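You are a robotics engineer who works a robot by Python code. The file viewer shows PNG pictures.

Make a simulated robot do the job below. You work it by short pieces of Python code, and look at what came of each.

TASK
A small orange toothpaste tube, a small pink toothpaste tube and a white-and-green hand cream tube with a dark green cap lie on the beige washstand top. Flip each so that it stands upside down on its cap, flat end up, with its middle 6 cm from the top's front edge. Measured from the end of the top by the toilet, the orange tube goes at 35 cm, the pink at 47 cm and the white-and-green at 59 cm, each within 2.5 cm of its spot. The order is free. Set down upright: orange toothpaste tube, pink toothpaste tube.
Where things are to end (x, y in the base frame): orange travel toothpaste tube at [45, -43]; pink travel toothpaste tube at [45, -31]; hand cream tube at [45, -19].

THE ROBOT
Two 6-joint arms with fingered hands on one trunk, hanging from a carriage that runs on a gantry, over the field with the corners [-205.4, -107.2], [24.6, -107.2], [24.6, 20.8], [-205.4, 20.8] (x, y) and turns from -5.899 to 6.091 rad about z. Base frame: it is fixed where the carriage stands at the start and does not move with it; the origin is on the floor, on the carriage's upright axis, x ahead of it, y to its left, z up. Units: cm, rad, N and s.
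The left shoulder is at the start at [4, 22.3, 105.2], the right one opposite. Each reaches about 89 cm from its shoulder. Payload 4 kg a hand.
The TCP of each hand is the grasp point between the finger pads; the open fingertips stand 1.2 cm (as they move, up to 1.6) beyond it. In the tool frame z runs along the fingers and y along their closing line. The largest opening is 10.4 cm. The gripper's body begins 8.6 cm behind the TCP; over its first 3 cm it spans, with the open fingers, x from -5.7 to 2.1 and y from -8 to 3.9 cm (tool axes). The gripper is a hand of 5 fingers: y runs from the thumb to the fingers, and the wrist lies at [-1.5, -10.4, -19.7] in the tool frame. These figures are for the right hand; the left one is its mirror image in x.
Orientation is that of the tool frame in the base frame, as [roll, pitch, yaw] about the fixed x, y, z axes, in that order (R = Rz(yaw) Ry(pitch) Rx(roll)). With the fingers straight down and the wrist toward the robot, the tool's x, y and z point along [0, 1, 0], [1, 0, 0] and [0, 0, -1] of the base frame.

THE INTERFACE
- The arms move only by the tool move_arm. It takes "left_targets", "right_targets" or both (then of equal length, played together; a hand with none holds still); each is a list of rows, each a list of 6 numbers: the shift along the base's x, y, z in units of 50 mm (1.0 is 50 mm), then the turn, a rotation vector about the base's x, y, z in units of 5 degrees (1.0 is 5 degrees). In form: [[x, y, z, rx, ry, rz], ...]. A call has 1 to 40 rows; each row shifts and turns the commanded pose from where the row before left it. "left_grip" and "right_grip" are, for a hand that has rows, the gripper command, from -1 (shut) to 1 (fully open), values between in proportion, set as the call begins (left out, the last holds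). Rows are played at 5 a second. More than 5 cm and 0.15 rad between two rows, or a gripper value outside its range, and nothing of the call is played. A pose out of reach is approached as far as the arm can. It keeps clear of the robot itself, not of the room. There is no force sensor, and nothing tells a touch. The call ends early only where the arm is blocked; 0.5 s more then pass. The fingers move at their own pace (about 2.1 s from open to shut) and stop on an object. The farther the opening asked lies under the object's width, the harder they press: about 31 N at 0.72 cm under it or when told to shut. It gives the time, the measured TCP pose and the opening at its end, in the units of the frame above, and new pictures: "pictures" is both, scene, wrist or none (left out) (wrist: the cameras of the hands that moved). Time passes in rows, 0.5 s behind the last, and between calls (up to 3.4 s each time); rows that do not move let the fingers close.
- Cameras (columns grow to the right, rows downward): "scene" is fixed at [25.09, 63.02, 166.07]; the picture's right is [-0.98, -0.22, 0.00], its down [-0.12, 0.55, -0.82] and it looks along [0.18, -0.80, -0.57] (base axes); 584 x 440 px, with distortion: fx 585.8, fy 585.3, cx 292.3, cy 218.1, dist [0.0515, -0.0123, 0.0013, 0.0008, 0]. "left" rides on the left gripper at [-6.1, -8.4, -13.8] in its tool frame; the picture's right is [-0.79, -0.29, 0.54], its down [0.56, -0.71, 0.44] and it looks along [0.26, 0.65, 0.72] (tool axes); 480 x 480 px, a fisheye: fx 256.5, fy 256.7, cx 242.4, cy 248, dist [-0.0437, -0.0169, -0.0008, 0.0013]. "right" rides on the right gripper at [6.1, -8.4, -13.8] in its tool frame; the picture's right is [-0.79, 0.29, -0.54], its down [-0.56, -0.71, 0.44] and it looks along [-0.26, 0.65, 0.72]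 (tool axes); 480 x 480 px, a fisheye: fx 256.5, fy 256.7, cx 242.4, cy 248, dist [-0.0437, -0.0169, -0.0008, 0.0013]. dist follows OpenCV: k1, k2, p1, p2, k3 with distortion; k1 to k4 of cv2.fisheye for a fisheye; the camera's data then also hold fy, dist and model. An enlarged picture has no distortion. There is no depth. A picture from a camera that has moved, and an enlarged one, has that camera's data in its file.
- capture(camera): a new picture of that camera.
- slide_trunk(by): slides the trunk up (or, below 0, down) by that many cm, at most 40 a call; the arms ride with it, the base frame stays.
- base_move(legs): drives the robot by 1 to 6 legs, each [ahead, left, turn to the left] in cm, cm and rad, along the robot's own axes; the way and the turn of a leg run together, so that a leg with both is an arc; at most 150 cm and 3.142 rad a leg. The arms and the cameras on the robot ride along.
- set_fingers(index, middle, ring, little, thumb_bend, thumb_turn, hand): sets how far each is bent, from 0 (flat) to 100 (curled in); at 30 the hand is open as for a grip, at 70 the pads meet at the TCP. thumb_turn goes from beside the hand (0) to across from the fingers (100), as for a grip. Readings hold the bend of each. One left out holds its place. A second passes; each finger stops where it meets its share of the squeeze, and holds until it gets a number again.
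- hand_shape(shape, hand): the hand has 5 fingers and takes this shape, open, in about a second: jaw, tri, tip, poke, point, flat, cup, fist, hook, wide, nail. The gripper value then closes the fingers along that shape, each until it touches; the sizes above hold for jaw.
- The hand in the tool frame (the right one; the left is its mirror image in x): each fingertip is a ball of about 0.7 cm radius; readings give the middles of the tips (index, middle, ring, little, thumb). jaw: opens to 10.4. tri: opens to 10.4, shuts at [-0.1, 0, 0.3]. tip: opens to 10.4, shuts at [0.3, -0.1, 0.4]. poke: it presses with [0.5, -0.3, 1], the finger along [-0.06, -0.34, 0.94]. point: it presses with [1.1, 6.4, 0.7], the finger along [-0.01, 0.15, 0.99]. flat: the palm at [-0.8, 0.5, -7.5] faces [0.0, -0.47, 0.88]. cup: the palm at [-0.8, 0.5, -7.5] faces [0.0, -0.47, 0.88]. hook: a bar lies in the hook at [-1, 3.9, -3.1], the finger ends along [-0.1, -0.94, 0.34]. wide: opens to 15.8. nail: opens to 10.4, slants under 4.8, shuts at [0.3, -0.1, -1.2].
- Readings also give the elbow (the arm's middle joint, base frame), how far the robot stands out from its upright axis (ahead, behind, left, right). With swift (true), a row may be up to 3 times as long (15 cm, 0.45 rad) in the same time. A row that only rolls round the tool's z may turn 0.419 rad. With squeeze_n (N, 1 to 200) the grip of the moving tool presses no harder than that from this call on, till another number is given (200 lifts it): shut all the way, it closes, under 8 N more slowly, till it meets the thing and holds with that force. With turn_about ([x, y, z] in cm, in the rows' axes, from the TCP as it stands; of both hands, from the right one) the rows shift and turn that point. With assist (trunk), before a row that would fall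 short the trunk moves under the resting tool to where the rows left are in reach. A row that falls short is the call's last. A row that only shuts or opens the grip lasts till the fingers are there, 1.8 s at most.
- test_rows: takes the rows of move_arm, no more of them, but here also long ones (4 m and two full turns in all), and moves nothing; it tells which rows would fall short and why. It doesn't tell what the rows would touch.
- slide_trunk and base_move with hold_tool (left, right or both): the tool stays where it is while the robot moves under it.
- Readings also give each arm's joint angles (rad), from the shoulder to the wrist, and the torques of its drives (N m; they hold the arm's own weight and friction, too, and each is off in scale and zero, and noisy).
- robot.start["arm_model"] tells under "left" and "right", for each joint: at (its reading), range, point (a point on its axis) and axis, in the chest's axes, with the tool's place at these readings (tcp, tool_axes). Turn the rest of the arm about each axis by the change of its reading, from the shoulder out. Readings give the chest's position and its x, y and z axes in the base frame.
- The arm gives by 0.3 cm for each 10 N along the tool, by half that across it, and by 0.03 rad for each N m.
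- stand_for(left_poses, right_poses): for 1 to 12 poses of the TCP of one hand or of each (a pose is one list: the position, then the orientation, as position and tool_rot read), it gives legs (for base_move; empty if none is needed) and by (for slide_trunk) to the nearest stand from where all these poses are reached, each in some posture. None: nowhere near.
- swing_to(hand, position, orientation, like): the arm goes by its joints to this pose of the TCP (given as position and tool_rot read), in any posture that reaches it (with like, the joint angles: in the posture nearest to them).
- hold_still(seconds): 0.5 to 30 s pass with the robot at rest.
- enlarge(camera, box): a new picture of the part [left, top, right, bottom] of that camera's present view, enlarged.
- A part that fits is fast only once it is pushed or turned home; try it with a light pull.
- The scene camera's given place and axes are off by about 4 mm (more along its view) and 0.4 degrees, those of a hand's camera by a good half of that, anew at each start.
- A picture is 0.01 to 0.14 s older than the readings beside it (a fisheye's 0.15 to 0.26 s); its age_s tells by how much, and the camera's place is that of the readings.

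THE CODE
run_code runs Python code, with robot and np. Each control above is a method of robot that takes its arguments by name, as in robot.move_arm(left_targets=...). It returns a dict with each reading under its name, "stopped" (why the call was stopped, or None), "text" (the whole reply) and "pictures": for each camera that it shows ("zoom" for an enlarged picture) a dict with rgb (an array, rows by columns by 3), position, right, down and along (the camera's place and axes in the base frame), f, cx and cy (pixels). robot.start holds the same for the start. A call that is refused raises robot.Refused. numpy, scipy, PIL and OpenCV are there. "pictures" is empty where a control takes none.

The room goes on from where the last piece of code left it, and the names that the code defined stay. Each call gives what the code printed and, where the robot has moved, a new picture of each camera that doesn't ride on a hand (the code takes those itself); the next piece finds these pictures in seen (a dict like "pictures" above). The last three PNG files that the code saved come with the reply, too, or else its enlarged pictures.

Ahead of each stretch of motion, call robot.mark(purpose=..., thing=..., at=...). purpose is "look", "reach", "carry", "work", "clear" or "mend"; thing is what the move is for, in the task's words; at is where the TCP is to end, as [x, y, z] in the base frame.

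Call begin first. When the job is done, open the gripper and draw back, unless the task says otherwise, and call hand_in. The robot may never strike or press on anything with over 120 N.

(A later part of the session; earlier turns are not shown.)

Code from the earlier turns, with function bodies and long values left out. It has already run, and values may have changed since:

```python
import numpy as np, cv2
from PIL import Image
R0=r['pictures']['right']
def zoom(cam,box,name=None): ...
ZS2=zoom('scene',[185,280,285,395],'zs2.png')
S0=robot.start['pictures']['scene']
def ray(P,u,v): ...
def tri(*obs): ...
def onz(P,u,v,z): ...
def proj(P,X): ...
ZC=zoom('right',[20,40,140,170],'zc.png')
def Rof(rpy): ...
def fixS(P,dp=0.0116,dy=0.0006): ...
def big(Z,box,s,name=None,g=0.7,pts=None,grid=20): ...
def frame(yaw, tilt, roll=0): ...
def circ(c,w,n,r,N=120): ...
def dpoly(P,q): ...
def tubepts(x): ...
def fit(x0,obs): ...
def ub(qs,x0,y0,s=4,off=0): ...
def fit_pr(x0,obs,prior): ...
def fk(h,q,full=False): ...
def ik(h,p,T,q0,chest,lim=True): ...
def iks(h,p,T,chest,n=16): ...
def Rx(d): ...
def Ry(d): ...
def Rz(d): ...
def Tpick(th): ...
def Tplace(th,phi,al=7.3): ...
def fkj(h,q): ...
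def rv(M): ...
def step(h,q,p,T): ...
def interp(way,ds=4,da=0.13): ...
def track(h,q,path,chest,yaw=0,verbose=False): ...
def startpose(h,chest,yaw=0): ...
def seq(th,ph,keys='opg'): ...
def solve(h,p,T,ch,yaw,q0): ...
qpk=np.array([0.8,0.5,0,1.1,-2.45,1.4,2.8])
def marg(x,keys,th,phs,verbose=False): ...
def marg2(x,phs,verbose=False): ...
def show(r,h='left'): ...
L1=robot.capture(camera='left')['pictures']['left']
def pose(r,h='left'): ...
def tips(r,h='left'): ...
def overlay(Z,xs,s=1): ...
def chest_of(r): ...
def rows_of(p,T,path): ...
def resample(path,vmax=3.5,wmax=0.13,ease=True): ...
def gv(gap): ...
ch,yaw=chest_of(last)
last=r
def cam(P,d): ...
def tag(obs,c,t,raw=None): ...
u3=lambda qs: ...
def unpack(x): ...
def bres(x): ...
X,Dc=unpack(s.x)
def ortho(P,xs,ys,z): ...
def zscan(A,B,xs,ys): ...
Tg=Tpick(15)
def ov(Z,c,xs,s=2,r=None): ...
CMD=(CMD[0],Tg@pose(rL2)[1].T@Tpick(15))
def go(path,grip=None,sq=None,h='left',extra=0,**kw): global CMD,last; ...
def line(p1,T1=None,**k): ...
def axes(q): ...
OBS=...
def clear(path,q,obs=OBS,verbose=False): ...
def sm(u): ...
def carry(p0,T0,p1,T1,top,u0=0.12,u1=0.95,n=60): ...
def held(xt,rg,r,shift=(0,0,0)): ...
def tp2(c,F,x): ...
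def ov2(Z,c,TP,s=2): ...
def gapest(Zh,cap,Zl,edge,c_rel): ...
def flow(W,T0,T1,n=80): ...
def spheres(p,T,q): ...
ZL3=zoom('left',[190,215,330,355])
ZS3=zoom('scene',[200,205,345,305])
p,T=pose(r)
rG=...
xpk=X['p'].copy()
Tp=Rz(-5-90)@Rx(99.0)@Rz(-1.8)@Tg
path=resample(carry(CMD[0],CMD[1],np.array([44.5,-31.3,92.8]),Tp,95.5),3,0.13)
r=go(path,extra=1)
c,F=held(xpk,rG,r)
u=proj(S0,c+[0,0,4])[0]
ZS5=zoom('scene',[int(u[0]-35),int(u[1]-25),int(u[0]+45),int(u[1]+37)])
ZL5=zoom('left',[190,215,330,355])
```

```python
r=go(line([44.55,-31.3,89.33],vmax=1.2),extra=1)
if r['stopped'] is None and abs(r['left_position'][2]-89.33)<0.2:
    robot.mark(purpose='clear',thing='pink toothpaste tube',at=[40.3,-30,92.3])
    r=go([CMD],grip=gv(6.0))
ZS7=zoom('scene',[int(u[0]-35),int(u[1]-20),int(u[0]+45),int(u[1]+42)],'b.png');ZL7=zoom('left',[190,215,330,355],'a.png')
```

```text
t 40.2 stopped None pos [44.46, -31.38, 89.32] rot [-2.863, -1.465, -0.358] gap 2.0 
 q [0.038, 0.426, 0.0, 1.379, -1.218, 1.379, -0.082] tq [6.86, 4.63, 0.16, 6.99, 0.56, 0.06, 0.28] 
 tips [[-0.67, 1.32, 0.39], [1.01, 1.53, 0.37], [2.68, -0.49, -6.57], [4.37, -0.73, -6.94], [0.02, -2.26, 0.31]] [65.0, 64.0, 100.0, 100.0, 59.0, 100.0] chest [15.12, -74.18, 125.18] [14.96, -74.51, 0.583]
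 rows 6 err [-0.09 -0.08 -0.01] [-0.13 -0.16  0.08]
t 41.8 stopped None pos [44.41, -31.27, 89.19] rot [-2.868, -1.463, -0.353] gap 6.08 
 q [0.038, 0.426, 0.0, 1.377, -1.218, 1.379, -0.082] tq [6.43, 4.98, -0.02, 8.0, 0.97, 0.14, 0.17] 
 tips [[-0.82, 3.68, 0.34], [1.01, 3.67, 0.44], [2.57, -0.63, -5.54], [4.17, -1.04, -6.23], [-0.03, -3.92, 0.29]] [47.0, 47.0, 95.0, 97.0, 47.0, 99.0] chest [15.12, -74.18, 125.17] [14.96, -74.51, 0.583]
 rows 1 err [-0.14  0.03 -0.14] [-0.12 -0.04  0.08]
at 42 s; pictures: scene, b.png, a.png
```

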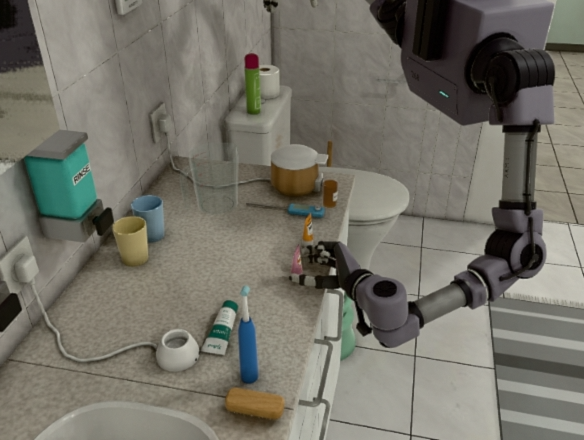

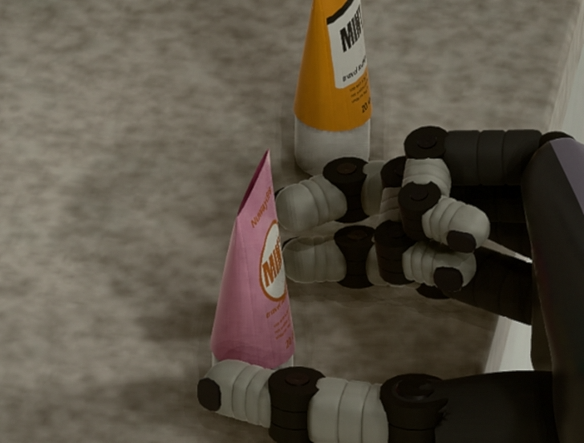

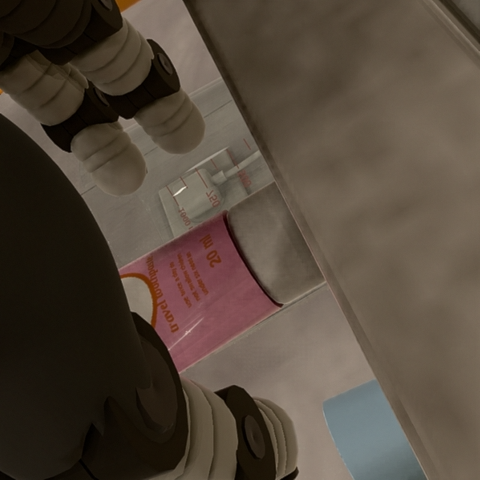

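```python
OBS['pink']=((45.1,-31.1),86,94.1,1.75)
print('brush',tri((cam(ZS2,Dc['S']),331,42),(cam(ZC,Dc['R']),329,264)),tri((cam(ZS2,Dc['S']),334,153),(cam(ZC,Dc['R']),330,332)))
for th in(-6,-3,0,4):
    for s_ in(3.6,4.3):
        p=np.array([56.0,-17.96+s_,87.75]);print(th,s_)
        q,e=solve('left',p,Tpick(th),ch,yaw,qpk)
        clear([(p+[0,0,h],Tpick(th)) for h in(0,3,6)],q,{k:OBS[k] for k in('brush','brushtop','pink')})
ZQ=zoom('scene',[280,215,470,360]);zq=cam(ZQ,Dc['S'])
im=np.ascontiguousarray((255*(cv2.resize(ZQ['rgb'],None,fx=2,fy=2,interpolation=cv2.INTER_CUBIC)/255.)**0.6).astype(np.uint8))
for n,c_,rr in spheres(*pose(last),np.array(last['left_joint angles'])):
    q=proj(zq,c_)[0]*2;cv2.circle(im,(int(q[0]),int(q[1])),int(2*rr*ZQ['f']/((c_-zq['position'])@zq['along'])),(255,0,0),1)
Image.fromarray(im).save('a.png')
```

```text
brush (array([ 47.63,  -3.41, 105.48]), [0.01, 0.01]) (array([47.64, -2.94, 99.73]), [0.05, 0.05])
-6 3.6
   joint (np.float64(0.33), array([ 0.75,  0.33,  1.16, -2.53,  1.37,  2.41]))
   brush (np.float64(4.1), 'j6b', array([ 56. , -14.4,  87.8]))
   brushtop (np.float64(3.0), 'j6b', array([ 56. , -14.4,  90.8]))
   top:ti (np.float64(0.3), array([ 56. , -14.4,  87.8]))
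   top:tm (np.float64(0.6), array([ 56. , -14.4,  87.8]))
   top:tt (np.float64(0.5), array([ 56. , -14.4,  87.8]))
-6 4.3
   joint (np.float64(0.34), array([ 0.77,  0.34,  1.13, -2.53,  1.36,  2.39]))
   brush (np.float64(3.7), 'j6b', array([ 56. , -13.7,  87.8]))
   brushtop (np.float64(2.7), 'j6b', array([ 56. , -13.7,  90.8]))
   top:ti (np.float64(0.3), array([ 56. , -13.7,  87.8]))
   top:tm (np.float64(0.6), array([ 56. , -13.7,  87.8]))
   top:tt (np.float64(0.5), array([ 56. , -13.7,  87.8]))
-3 3.6
   joint (np.float64(0.37), array([ 0.77,  0.34,  1.11, -2.49,  1.38,  2.41]))
   brush (np.float64(3.4), 'j6b', array([ 56. , -14.4,  87.8]))
   brushtop (np.float64(2.4), 'j6b', array([ 56. , -14.4,  90.8]))
   top:ti (np.float64(0.4), array([ 56. , -14.4,  87.8]))
   top:tm (np.float64(0.6), array([ 56. , -14.4,  87.8]))
   top:tt (np.float64(0.5), array([ 56. , -14.4,  87.8]))
-3 4.3
   joint (np.float64(0.37), array([ 0.79,  0.35,  1.08, -2.49,  1.37,  2.39]))
   brush (np.float64(3.1), 'j6b', array([ 56. , -13.7,  87.8]))
   brushtop (np.float64(2.1), 'j6b', array([ 56. , -13.7,  90.8]))
   top:ti (np.float64(0.4), array([ 56. , -13.7,  87.8]))
   top:tm (np.float64(0.6), array([ 56. , -13.7,  87.8]))
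   top:tt (np.float64(0.5), array([ 56. , -13.7,  87.8]))
0 3.6
   joint (np.float64(0.41), array([ 0.79,  0.35,  1.05, -2.45,  1.39,  2.41]))
   brush (np.float64(2.8), 'j6b', array([ 56. , -14.4,  87.8]))
   brushtop (np.float64(1.9), 'j6b', array([ 56. , -14.4,  90.8]))
   top:ti (np.float64(0.4), array([ 56. , -14.4,  87.8]))
   top:tm (np.float64(0.5), array([ 56. , -14.4,  87.8]))
   top:tt (np.float64(0.5), array([ 56. , -14.4,  87.8]))
0 4.3
   joint (np.float64(0.41), array([ 0.81,  0.35,  1.02, -2.45,  1.38,  2.39]))
   brush (np.float64(2.6), 'j6b', array([ 56. , -13.7,  87.8]))
   brushtop (np.float64(1.6), 'j6b', array([ 56. , -13.7,  90.8]))
   top:ti (np.float64(0.4), array([ 56. , -13.7,  87.8]))
   top:tm (np.float64(0.5), array([ 56. , -13.7,  87.8]))
   top:tt (np.float64(0.5), array([ 56. , -13.7,  87.8]))
4 3.6
   joint (np.float64(0.46), array([ 0.82,  0.35,  0.98, -2.41,  1.4 ,  2.4 ]))
   brush (np.float64(2.1), 'j6b', array([ 56. , -14.4,  87.8]))
   brushtop (np.float64(1.3), 'j6b', array([ 56. , -14.4,  90.8]))
   top:ti (np.float64(0.5), array([ 56. , -14.4,  87.8]))
   top:tm (np.float64(0.4), array([ 56. , -14.4,  87.8]))
   top:tt (np.float64(0.5), array([ 56. , -14.4,  87.8]))
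4 4.3
   joint (np.float64(0.46), array([ 0.84,  0.36,  0.94, -2.4 ,  1.39,  2.38]))
   brush (np.float64(1.9), 'j6b', array([ 56. , -13.7,  87.8]))
   brushtop (np.float64(0.9), 'j6a', array([ 56. , -13.7,  87.8]))
   top:ti (np.float64(0.5), array([ 56. , -13.7,  87.8]))
   top:tm (np.float64(0.4), array([ 56. , -13.7,  87.8]))
   top:tt (np.float64(0.5), array([ 56. , -13.7,  87.8]))
at 42 s; pictures: a.png
```

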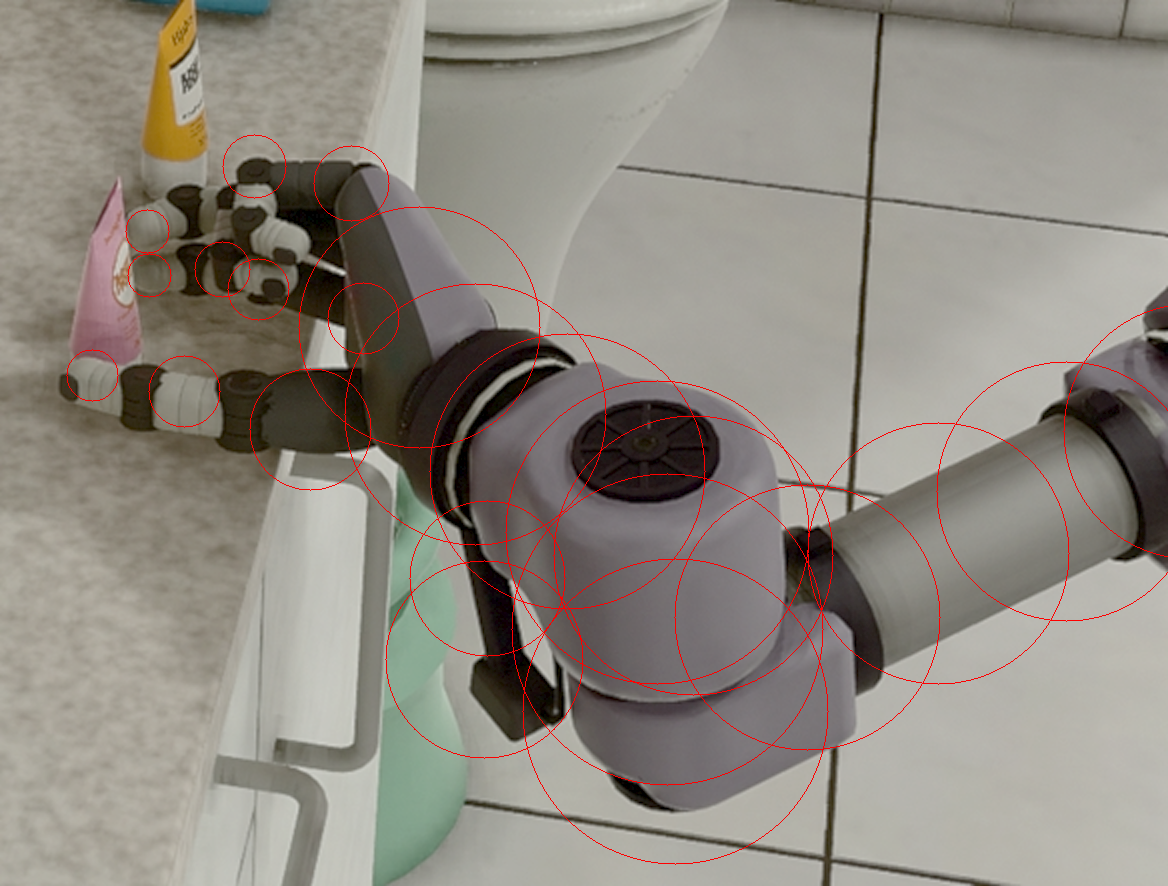

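```python
l1=cam(L1,Dc['L']);r0=cam(R0,Dc['R'])
for z in(76,78,80,82):
    print(z,onz(zq,380/2,495/2,z),onz(zq,365/2,750/2,z),onz(zq,312/2,800/2,z),'| L1',onz(l1,390,372,z),'| R0',onz(r0,54,233,z),onz(r0,107,278,z))
Image.fromarray(np.hstack([big(L1,[340,340,480,400],5),])).save('a.png')
big(R0,[30,190,200,340],5,'b.png');
```

```text
76 [ 36.33 -38.69  76.  ] [ 34.91 -25.48  76.  ] [ 36.33 -22.78  76.  ] | L1 [ 36.36 -15.6   76.  ] | R0 [36.53 -8.27 76.  ] [ 36.18 -22.73  76.  ]
78 [ 36.08 -36.43  78.  ] [ 34.7  -23.51  78.  ] [ 36.08 -20.87  78.  ] | L1 [ 36.39 -15.61  78.  ] | R0 [35.83 -9.15 78.  ] [ 35.5  -22.97  78.  ]
80 [ 35.83 -34.17  80.  ] [ 34.48 -21.54  80.  ] [ 35.83 -18.96  80.  ] | L1 [ 36.42 -15.63  80.  ] | R0 [ 35.13 -10.03  80.  ] [ 34.82 -23.22  80.  ]
82 [ 35.59 -31.91  82.  ] [ 34.26 -19.57  82.  ] [ 35.59 -17.05  82.  ] | L1 [ 36.45 -15.64  82.  ] | R0 [ 34.43 -10.91  82.  ] [ 34.13 -23.46  82.  ]
at 42 s; pictures: a.png, b.png
```

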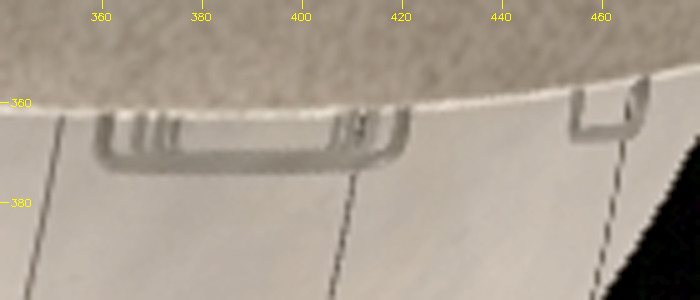

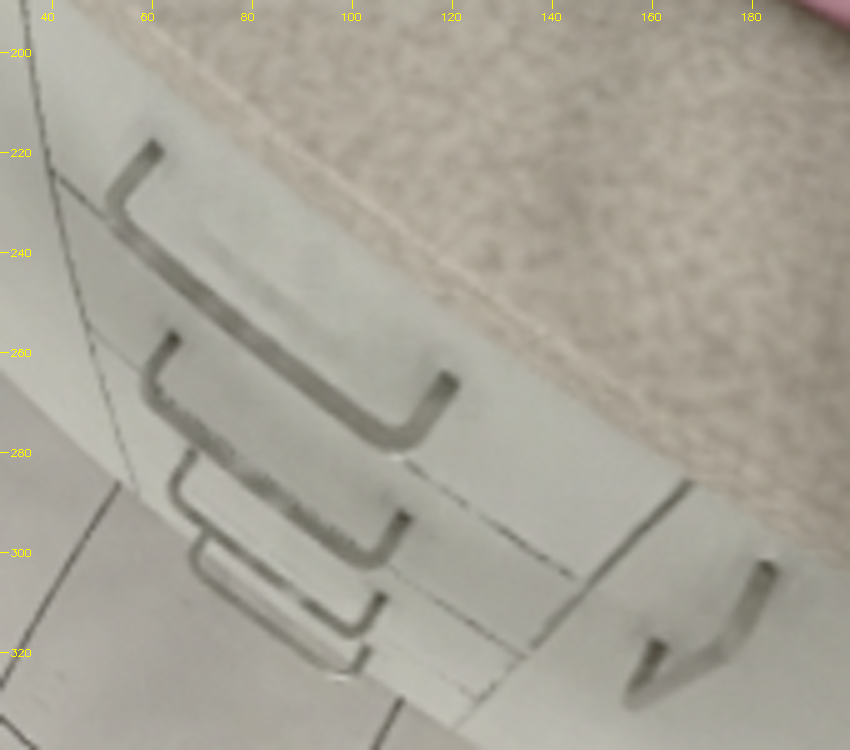

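```python
OBS['brush']=((47.65,-2.95),86,100,1.6);OBS['brushtop']=((47.65,-3.3),100,106.2,1.0)
Tgg=Tpick(-3)
p0=CMD[0];b=-np.array([CMD[1][0,2],CMD[1][1,2],0]);b/=np.linalg.norm(b)
W=[[*p0,0],[*(p0+b*3.5+[0,0,1.0]),0],[39.8,-28,95,0.06],[44.5,-22,98.5,0.45],[53,-17.5,96.5,0.92],[55.8,-14.6,92.5,1],[56.0,-14.0,89.9,1]]
path=resample(flow(W,CMD[1],Tgg),3,0.135)
q=clear(path[2:],np.array(last['left_joint angles']));print(len(path));print(robot.test_rows(left_targets=rows_of(*CMD,path))['text'])
print([p.round(1) for p,T in path[:6]])
for ph in(0,10):
    Tp=Rz(ph-90)@Rx(97.5)@Tgg
    W2=[[56,-14,87.7,0],[55.8,-14.6,90.5,0],[54,-17,95,0.12],[48.5,-19.5,97.5,0.6],[44.6,-19.4,96,0.97],[44.6,-19.4,93.8,1]]
    p2=resample(flow(W2,Tgg,Tp),3,0.13);print(ph,len(p2))
    q2=clear(p2,q);clear([(np.array([44.6,-19.4,90.1]),Tp)],q2)
```

```text
joint (np.float64(0.37), array([ 0.75,  0.34,  1.12, -2.49,  1.37,  2.41]))
   pink (np.float64(2.3), 'ti', array([ 40.1, -26.8,  96. ]))
   brushtop (np.float64(2.2), 'j6b', array([ 56. , -14. ,  89.9]))
   charger (np.float64(3.3), 'lit2', array([ 56. , -14. ,  89.9]))
   brush (np.float64(4.6), 'j6b', array([ 56. , -14. ,  89.9]))
22
every row is in reach
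left fingertips at the last pose, as now bent (base frame): [[59.5, -14.9, 89.4], [59.5, -13.0, 89.5], [55.1, -11.7, 95.6], [54.8, -10.1, 96.3], [51.9, -14.0, 89.6]]
[array([ 43.6, -31.3,  89.4]), array([ 41.6, -31.1,  90. ]), array([ 40.3, -30.1,  92.2]), array([ 39.8, -28.5,  94.5]), array([ 40.1, -26.8,  96. ]), array([ 40.7, -25.7,  96.9])]
0 21
   joint (np.float64(0.38), array([ 0.73,  0.33,  1.09, -2.49,  1.32,  2.38]))
   charger (np.float64(2.5), 'lit2', array([ 56. , -14.2,  88.7]))
   brush (np.float64(3.9), 'j6b', array([ 56. , -14.2,  88.7]))
   brushtop (np.float64(2.3), 'j6b', array([ 56. , -14.2,  88.7]))
   top:ti (np.float64(1.3), array([ 56. , -14.2,  88.7]))
   top:tm (np.float64(1.5), array([ 56. , -14.2,  88.7]))
   top:tt (np.float64(1.4), array([ 56. , -14.2,  88.7]))
   pink (np.float64(4.8), 'ti2', array([ 45. , -19.4,  96.7]))
   joint (np.float64(0.38), array([ 0.32,  0.44,  0.78, -0.98,  1.63, -0.5 ]))
   top:idxk (np.float64(0.7), array([ 44.6, -19.4,  90.1]))
   top:idx (np.float64(1.2), array([ 44.6, -19.4,  90.1]))
   top:palm (np.float64(2.1), array([ 44.6, -19.4,  90.1]))
   top:thb (np.float64(0.7), array([ 44.6, -19.4,  90.1]))
   top:th (np.float64(2.3), array([ 44.6, -19.4,  90.1]))
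   top:ti (np.float64(2.4), array([ 44.6, -19.4,  90.1]))
   pink (np.float64(4.9), 'ti2', array([ 44.6, -19.4,  90.1]))
   top:ti2 (np.float64(1.7), array([ 44.6, -19.4,  90.1]))
10 20
   joint (np.float64(0.37), array([ 0.73,  0.33,  1.09, -2.49,  1.32,  2.38]))
   charger (np.float64(2.5), 'lit2', array([ 56. , -14.2,  88.7]))
   brush (np.float64(3.9), 'j6b', array([ 56. , -14.2,  88.7]))
   brushtop (np.float64(2.3), 'j6b', array([ 56. , -14.2,  88.7]))
   top:ti (np.float64(1.3), array([ 56. , -14.2,  88.7]))
   top:tm (np.float64(1.5), array([ 56. , -14.2,  88.7]))
   top:tt (np.float64(1.4), array([ 56. , -14.2,  88.7]))
   pink (np.float64(4.4), 'ti2', array([ 44.6, -19.4,  96.2]))
   joint (np.float64(0.64), array([ 0.17,  0.44,  1.02, -0.88,  1.37, -0.49]))
   top:idxk (np.float64(0.4), array([ 44.6, -19.4,  90.1]))
   top:idx (np.float64(1.2), array([ 44.6, -19.4,  90.1]))
   pink (np.float64(4.5), 'ti2', array([ 44.6, -19.4,  90.1]))
   top:palm (np.float64(2.2), array([ 44.6, -19.4,  90.1]))
   top:thb (np.float64(1.2), array([ 44.6, -19.4,  90.1]))
   top:th (np.float64(2.3), array([ 44.6, -19.4,  90.1]))
   top:ti (np.float64(2.4), array([ 44.6, -19.4,  90.1]))
   top:ti2 (np.float64(1.7), array([ 44.6, -19.4,  90.1]))
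at 42 s; pictures: scene
```

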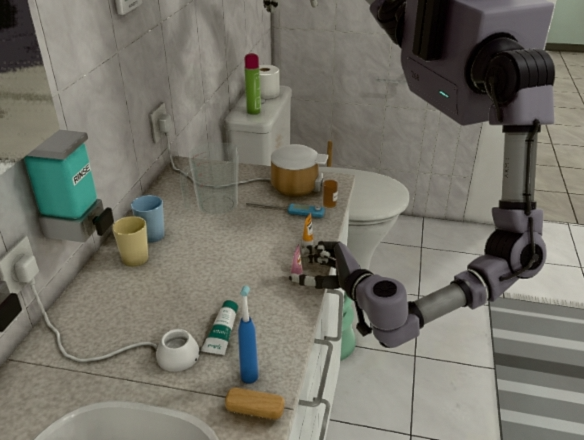

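```python
Tgg=Tpick(-1)
W=[[*p0,0],[*(p0+b*3.5+[0,0,1.0]),0],[39.6,-28,95.2,0.06],[44.5,-22,98.5,0.45],[53,-17.5,96.5,0.92],[55.8,-14.4,92.5,1],[56.0,-13.6,90.0,1]]
path=resample(flow(W,CMD[1],Tgg),3,0.135)
q=clear(path[2:],np.array(last['left_joint angles']))
robot.mark(purpose='clear',thing='pink toothpaste tube',at=[float(v) for v in path[2][0]])
r=go(path[:3])
robot.mark(purpose='reach',thing='hand cream tube',at=[55.9,-13.5,87.7])
r=go(path[3:],grip=gv(6.5),extra=1)
ZL3=zoom('left',[170,195,350,375]);ZS3=zoom('scene',[170,215,345,390])
Image.fromarray(ov(ZL3,'L',[X['g']],2,r)).save('a.png');Image.fromarray(ov(ZS3,'S',[X['g']],2,r)).save('b.png')
Image.fromarray(robot.capture(camera='right')['pictures']['right']['rgb']).save('c.png')
p,T=pose(r);print(T.T@(ZL3['position']-p));print(tips(r))
```

```text
joint (np.float64(0.4), array([ 0.76,  0.35,  1.08, -2.46,  1.37,  2.41]))
   pink (np.float64(2.6), 'ti', array([ 39.8, -26.8,  96.1]))
   brushtop (np.float64(1.7), 'j6b', array([ 56. , -13.6,  90. ]))
   charger (np.float64(3.0), 'lit2', array([ 56. , -13.6,  90. ]))
   brush (np.float64(4.2), 'j6b', array([ 56. , -13.6,  90. ]))
t 42.9 stopped None pos [39.91, -30.07, 92.3] rot [-3.042, -1.45, -0.164] gap 6.08 
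 q [-0.075, 0.576, 0.0, 1.52, -1.07, 1.316, -0.031] tq [6.33, 6.07, -0.21, 6.94, 0.96, 0.2, 0.01] 
 tips [[-0.82, 3.68, 0.34], [1.01, 3.67, 0.44], [2.57, -0.63, -5.54], [4.17, -1.04, -6.23], [-0.02, -3.79, 0.3]] [47.0, 47.0, 95.0, 96.0, 47.0, 99.0] chest [15.12, -74.19, 125.17] [14.95, -74.51, 0.583]
 rows 3 err [-0.27  0.01  0.08] [-0.15  0.05 -0.06]
t 47.0 stopped None pos [55.91, -13.58, 89.94] rot [-3.139, -0.016, 1.567] gap 6.47 
 q [0.768, 0.342, 0.0, 0.977, -2.45, 1.297, 2.337] tq [15.49, 3.78, 0.67, 9.14, 1.05, -0.64, 0.07] 
 tips [[-0.87, 3.9, 0.42], [1.05, 3.9, 0.36], [2.57, -0.63, -5.54], [4.17, -1.04, -6.23], [0.03, -3.96, 0.31]] [45.0, 45.0, 95.0, 96.0, 45.0, 99.0] chest [15.11, -74.18, 125.17] [14.95, -74.51, 0.583]
 rows 20 err [-0.09  0.02 -0.06] [-0.08  0.15 -0.22]
[ -5.98   -8.262 -13.866]
[[ 59.806 -14.458  89.496]
 [ 59.813 -12.539  89.587]
 [ 55.304 -11.097  95.522]
 [ 54.902  -9.506  96.239]
 [ 51.949 -13.53   89.641]]
at 47 s; pictures: scene, a.png, b.png, c.png
```

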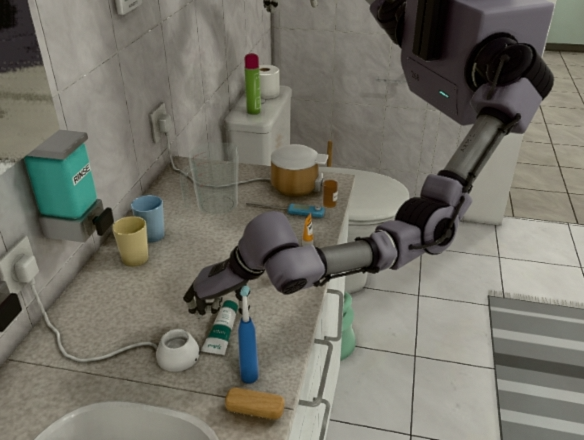

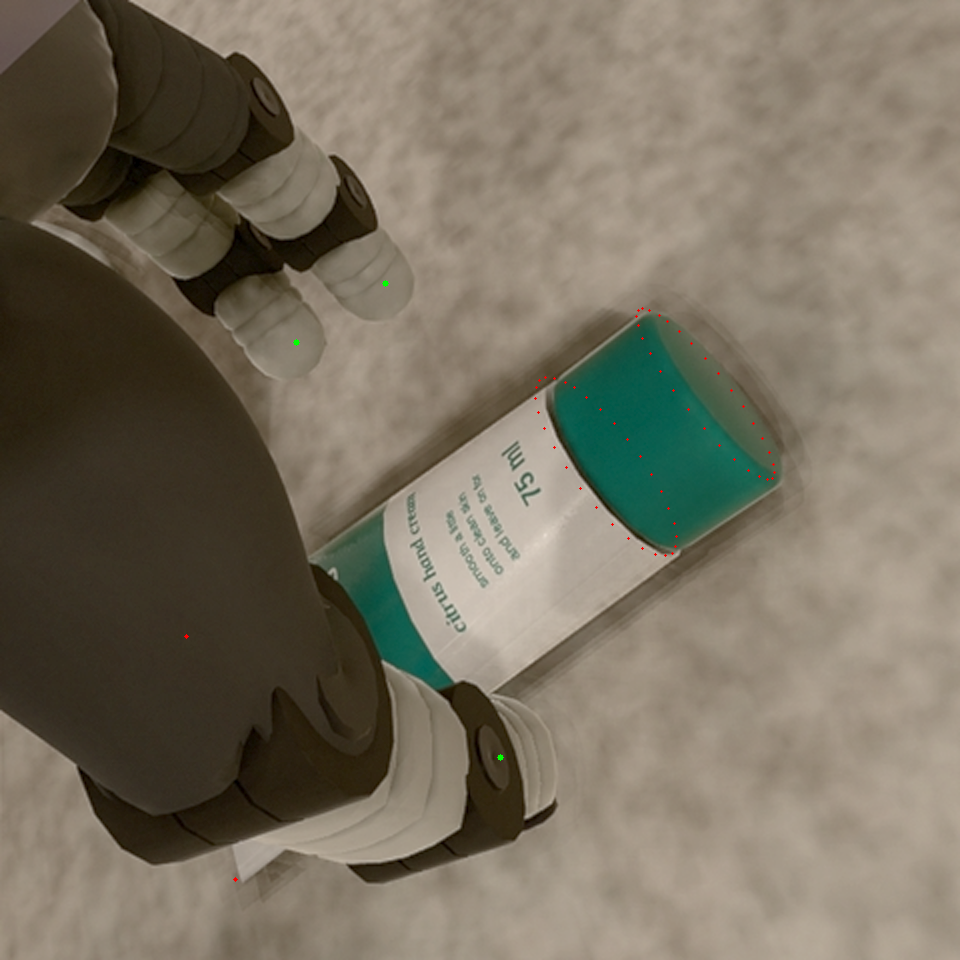

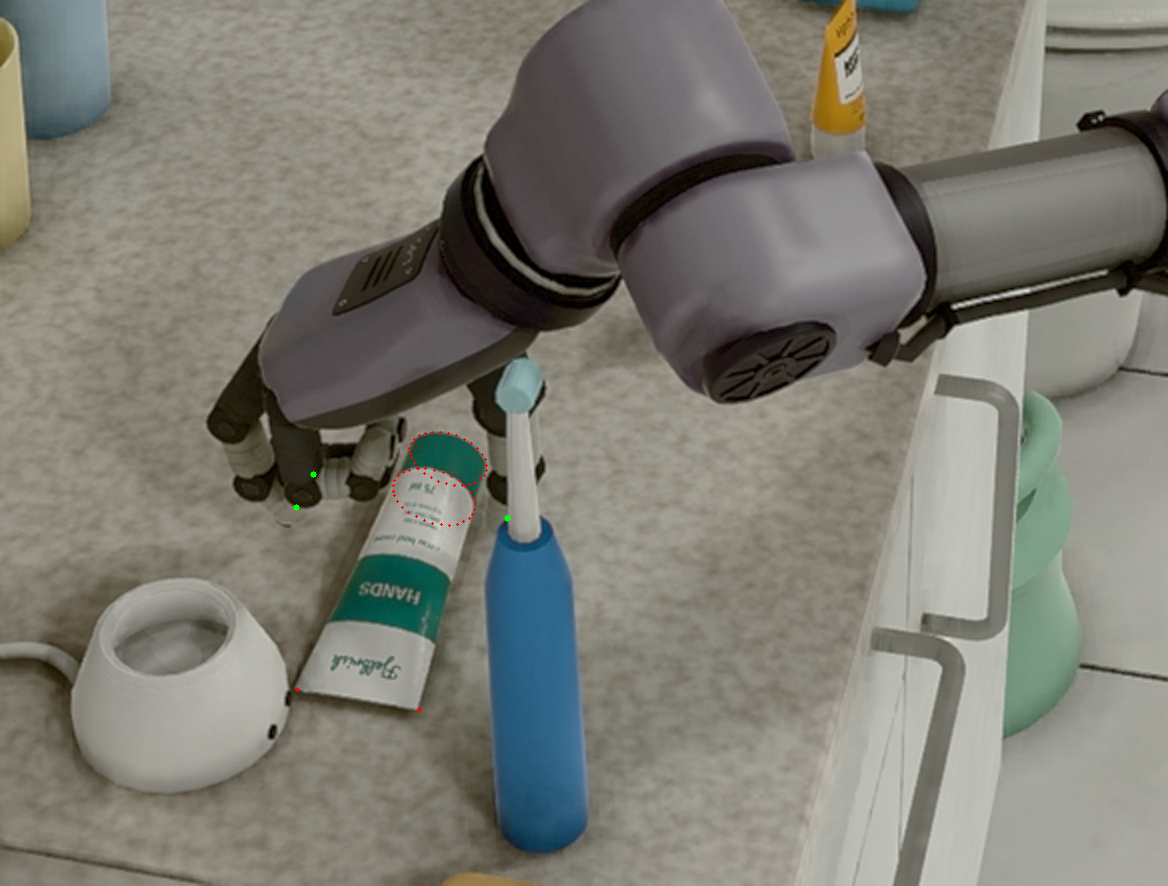

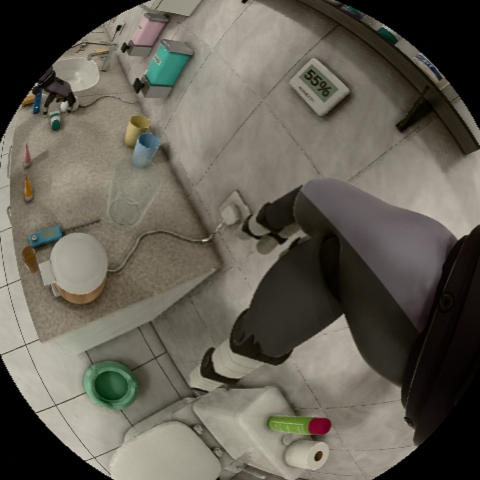

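```python
r=go(line([56.05,-13.55,87.6],Tgg,vmax=2))
if r['stopped'] is None and abs(r['left_position'][2]-87.6)<0.3:
    r=go([CMD],grip=-1,sq=12);rG=r
    ZL4=zoom('left',[170,195,350,375]);ZS4=zoom('scene',[175,280,275,365])
    Image.fromarray(ov(ZL4,'L',[X['g']],2,r)).save('a.png');Image.fromarray(ov(ZS4,'S',[X['g']],2,r)).save('b.png')
    p,T=pose(r);print(T.T@(ZL4['position']-p));print(tips(r))
```

```text
t 48.3 stopped None pos [55.87, -13.64, 87.62] rot [-3.141, -0.016, 1.567] gap 6.47 
 q [0.75, 0.333, 0.0, 0.927, -2.442, 1.237, 2.3] tq [15.82, 3.31, -0.14, 8.91, 1.06, -0.45, 0.11] 
 tips [[-0.87, 3.9, 0.42], [1.05, 3.9, 0.36], [2.57, -0.63, -5.54], [4.17, -1.04, -6.23], [0.03, -3.96, 0.31]] [45.0, 45.0, 95.0, 96.0, 45.0, 99.0] chest [15.12, -74.18, 125.17] [14.95, -74.51, 0.583]
 rows 4 err [-0.18 -0.09  0.02] [-0.08  0.03 -0.22]
t 50.4 stopped None pos [55.86, -13.62, 87.63] rot [-3.141, -0.019, 1.568] gap 2.92 
 q [0.75, 0.333, 0.0, 0.927, -2.443, 1.237, 2.3] tq [15.49, 3.06, -0.06, 8.5, 1.03, -0.47, 0.25] 
 tips [[-0.71, 2.04, 0.38], [1.02, 2.13, 0.38], [2.65, -0.77, -6.0], [4.2, -1.02, -6.52], [0.0, -2.6, 0.23]] [60.0, 59.0, 98.0, 99.0, 57.0, 100.0] chest [15.11, -74.18, 125.17] [14.95, -74.51, 0.583]
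 rows 1 err [-0.19 -0.07  0.03] [ 0.09  0.03 -0.16]
[ -6.013  -8.211 -13.722]
[[ 57.898 -14.328  87.235]
 [ 57.993 -12.599  87.268]
 [ 55.101 -11.082  93.68 ]
 [ 54.855  -9.542  94.229]
 [ 53.26  -13.608  87.402]]
at 50 s; pictures: scene, a.png, b.png
```

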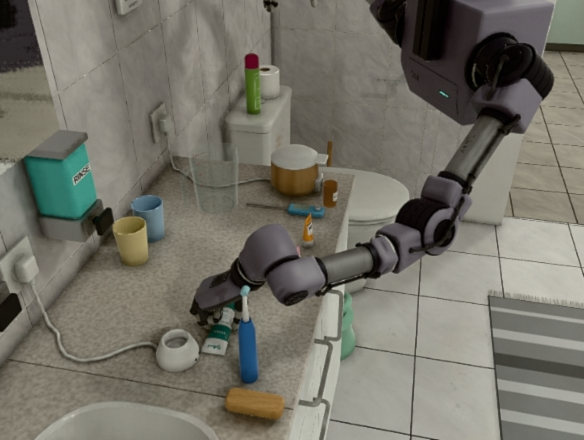

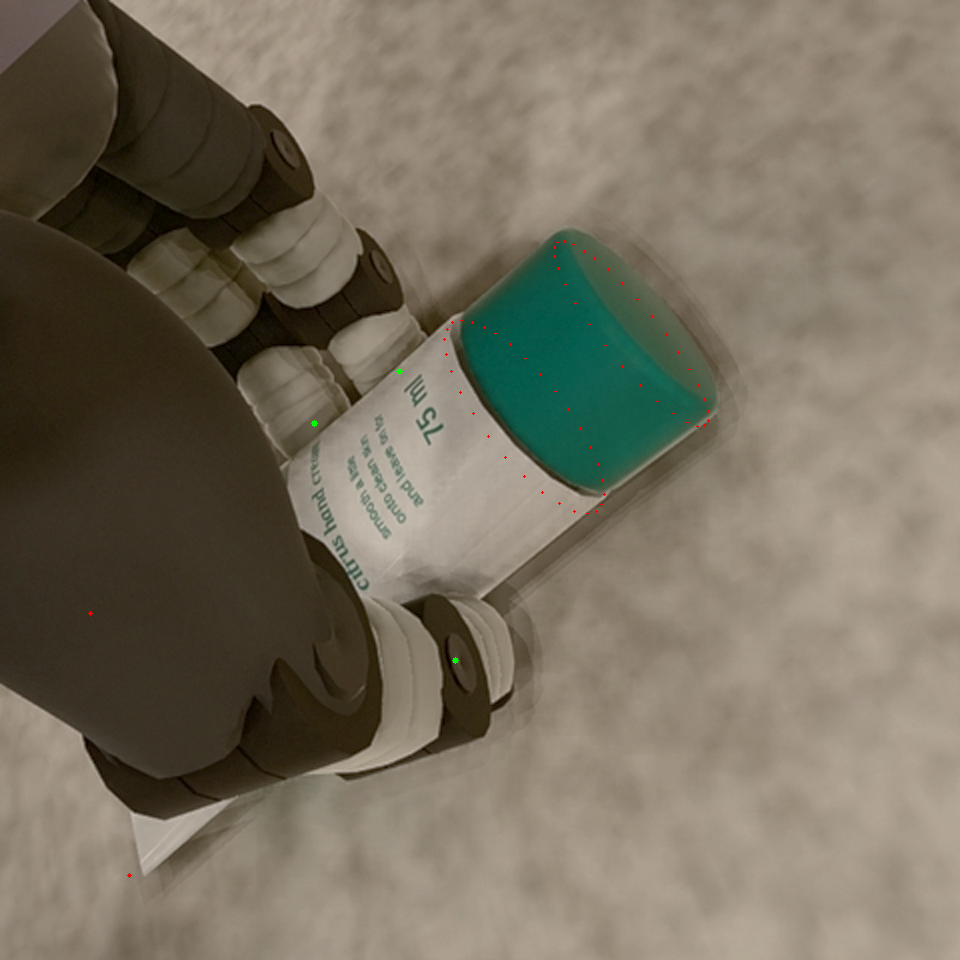

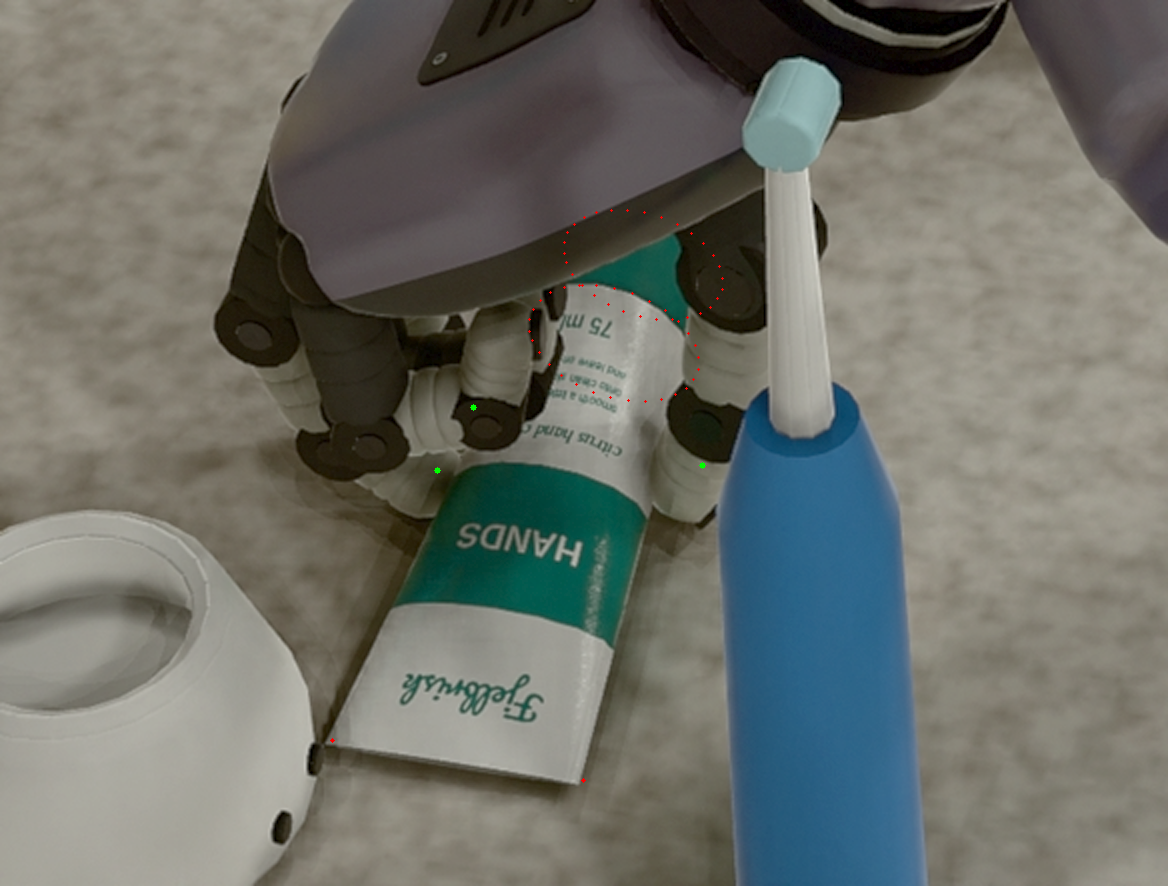

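```python
Tp=Rz(2-90)@Rx(97.5)@Rz(-0.1)@Tgg
W2=[[*CMD[0],0],[55.8,-14.3,90.5,0],[54,-17,95,0.12],[48.5,-19.3,97.5,0.6],[44.9,-19.2,96.2,0.97],[44.9,-19.2,94,1]]
path=resample(flow(W2,CMD[1],Tp),3,0.13)
q=clear(path,np.array(last['left_joint angles']));clear([(np.array([44.9,-19.2,90.4]),Tp)],q)
t=robot.test_rows(left_targets=rows_of(*CMD,path))['text'];print(t)
if t.startswith('every row'):
    robot.mark(purpose='carry',thing='hand cream tube',at=[44.8,-19.2,90.4])
    r=go(path,extra=1);r5=r
    c,F=held(X['g'],rG,r);print(c,F[:,2])
    u=proj(S0,c+[0,0,5])[0]
    ZS5=zoom('scene',[int(u[0]-45),int(u[1]-38),int(u[0]+60),int(u[1]+42)]);ZL5=zoom('left',[170,195,350,375])
    Image.fromarray(ov2(ZL5,'L',tp2(c,F,X['g']))).save('a.png');Image.fromarray(ov2(ZS5,'S',tp2(c,F,X['g']))).save('b.png')
```

```text
joint (np.float64(0.4), array([ 0.75,  0.34,  1.03, -2.46,  1.32,  2.37]))
   charger (np.float64(1.9), 'lit2', array([ 56. , -13.8,  88.6]))
   brush (np.float64(3.3), 'j6b', array([ 56. , -13.8,  88.6]))
   brushtop (np.float64(1.9), 'j6b', array([ 56. , -13.8,  88.6]))
   top:ti (np.float64(1.2), array([ 56. , -13.8,  88.6]))
   top:tm (np.float64(1.3), array([ 56. , -13.8,  88.6]))
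   top:tt (np.float64(1.3), array([ 56. , -13.8,  88.6]))
   pink (np.float64(4.9), 'ti2', array([ 44.9, -19.2,  95. ]))
   joint (np.float64(0.45), array([ 0.29,  0.45,  0.86, -0.98,  1.55, -0.45]))
   top:idxk (np.float64(1.0), array([ 44.9, -19.2,  90.4]))
   top:idx (np.float64(1.6), array([ 44.9, -19.2,  90.4]))
   top:palm (np.float64(2.4), array([ 44.9, -19.2,  90.4]))
   top:thb (np.float64(1.1), array([ 44.9, -19.2,  90.4]))
   pink (np.float64(4.9), 'ti2', array([ 44.9, -19.2,  90.4]))
   top:ti2 (np.float64(2.0), array([ 44.9, -19.2,  90.4]))
every row is in reach
left fingertips at the last pose, as now bent (base frame): [[45.3, -21.1, 93.3], [45.0, -21.2, 95.0], [38.4, -18.7, 95.6], [37.6, -18.4, 97.1], [44.9, -16.5, 94.0]]
t 55.1 stopped None pos [44.94, -19.22, 93.94] rot [0.005, -1.423, -3.11] gap 2.95 
 q [0.253, 0.49, 0.0, 1.012, -0.939, 1.491, -0.346] tq [9.3, 6.61, 0.1, 7.91, 0.89, 0.18, 0.1] 
 tips [[-0.73, 1.87, 0.37], [1.02, 2.13, 0.38], [2.68, -0.36, -6.61], [4.29, -0.73, -7.06], [0.0, -2.6, 0.23]] [60.0, 60.0, 100.0, 100.0, 57.0, 100.0] chest [15.11, -74.18, 125.17] [14.95, -74.51, 0.583]
 rows 22 err [ 0.04 -0.02 -0.06] [-0.14  0.03  0.08]
[ 45.198 -19.079  89.597] [0.001 0.009 1.   ]
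at 55 s; pictures: scene, a.png, b.png
```

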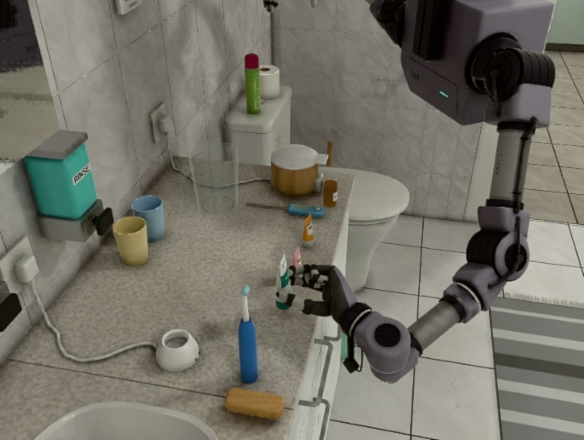

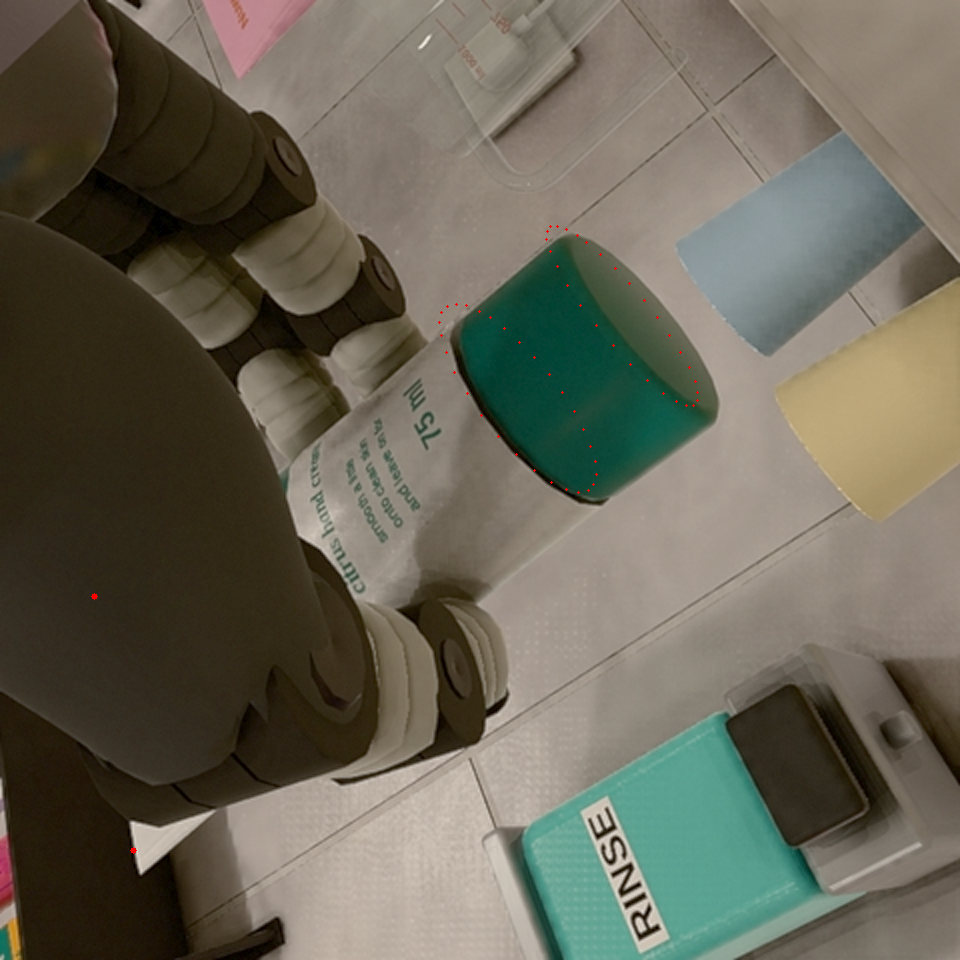

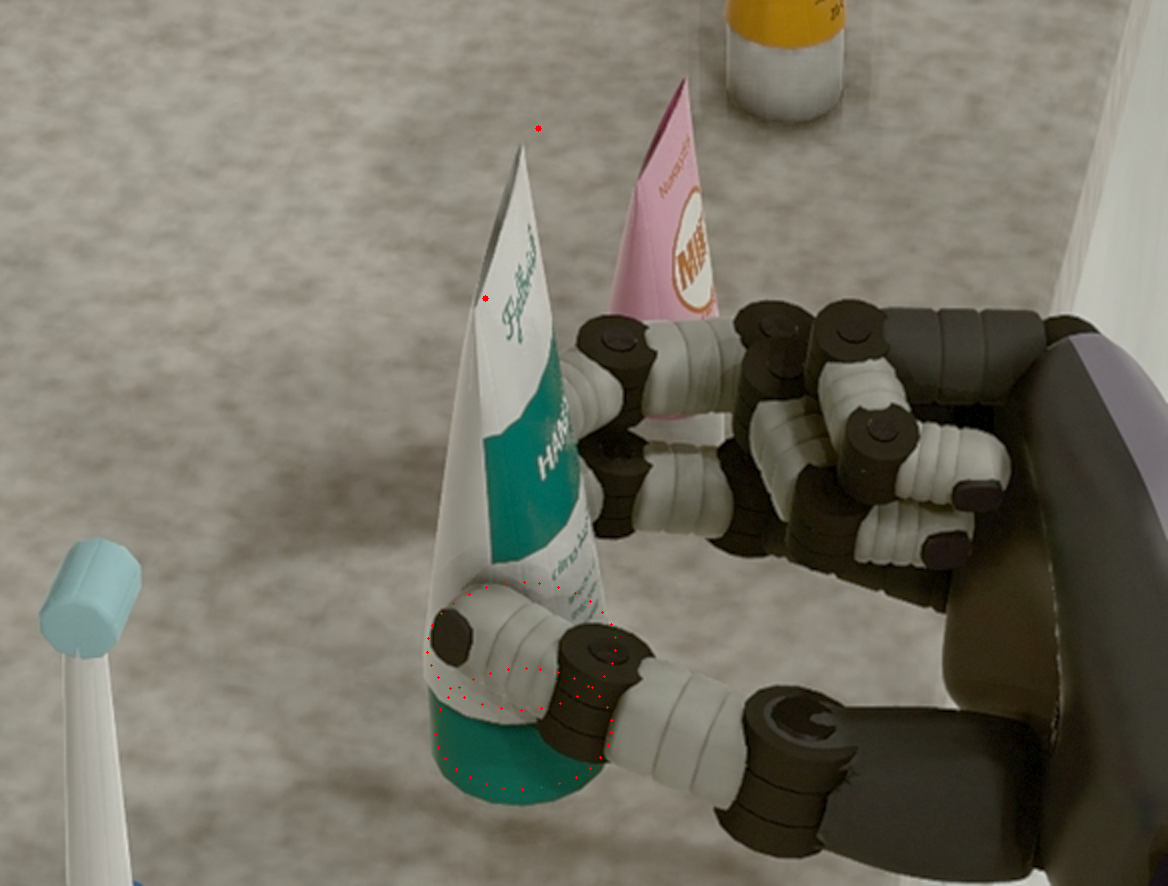

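```python
r=go(line(CMD[0]+[-0.1,0,-3.5],vmax=1.2),extra=1);r6=r
c,F=held(X['g'],rG,r);print(c,F[:,2])
u=proj(S0,c+[0,0,5])[0]
ZS6=zoom('scene',[int(u[0]-45),int(u[1]-35),int(u[0]+60),int(u[1]+45)]);ZL6=zoom('left',[170,195,350,375])
Image.fromarray(ov2(ZL6,'L',tp2(c,F,X['g']))).save('a.png');Image.fromarray(ov2(ZS6,'S',{})).save('b.png')
```

```text
t 56.4 stopped None pos [44.63, -19.21, 90.67] rot [0.005, -1.422, -3.11] gap 2.95 
 q [0.279, 0.459, 0.0, 0.88, -0.967, 1.548, -0.44] tq [8.17, 6.6, 0.21, 7.21, 0.36, -0.01, 0.25] 
 tips [[-0.73, 1.87, 0.37], [1.02, 2.13, 0.38], [2.68, -0.36, -6.61], [4.29, -0.73, -7.06], [0.0, -2.6, 0.23]] [60.0, 60.0, 100.0, 100.0, 57.0, 100.0] chest [15.12, -74.17, 125.18] [14.95, -74.51, 0.583]
 rows 6 err [-0.17 -0.01  0.17] [-0.14 -0.03  0.08]
[ 44.893 -19.069  86.327] [0.    0.009 1.   ]
at 56 s; pictures: scene, a.png, b.png
```

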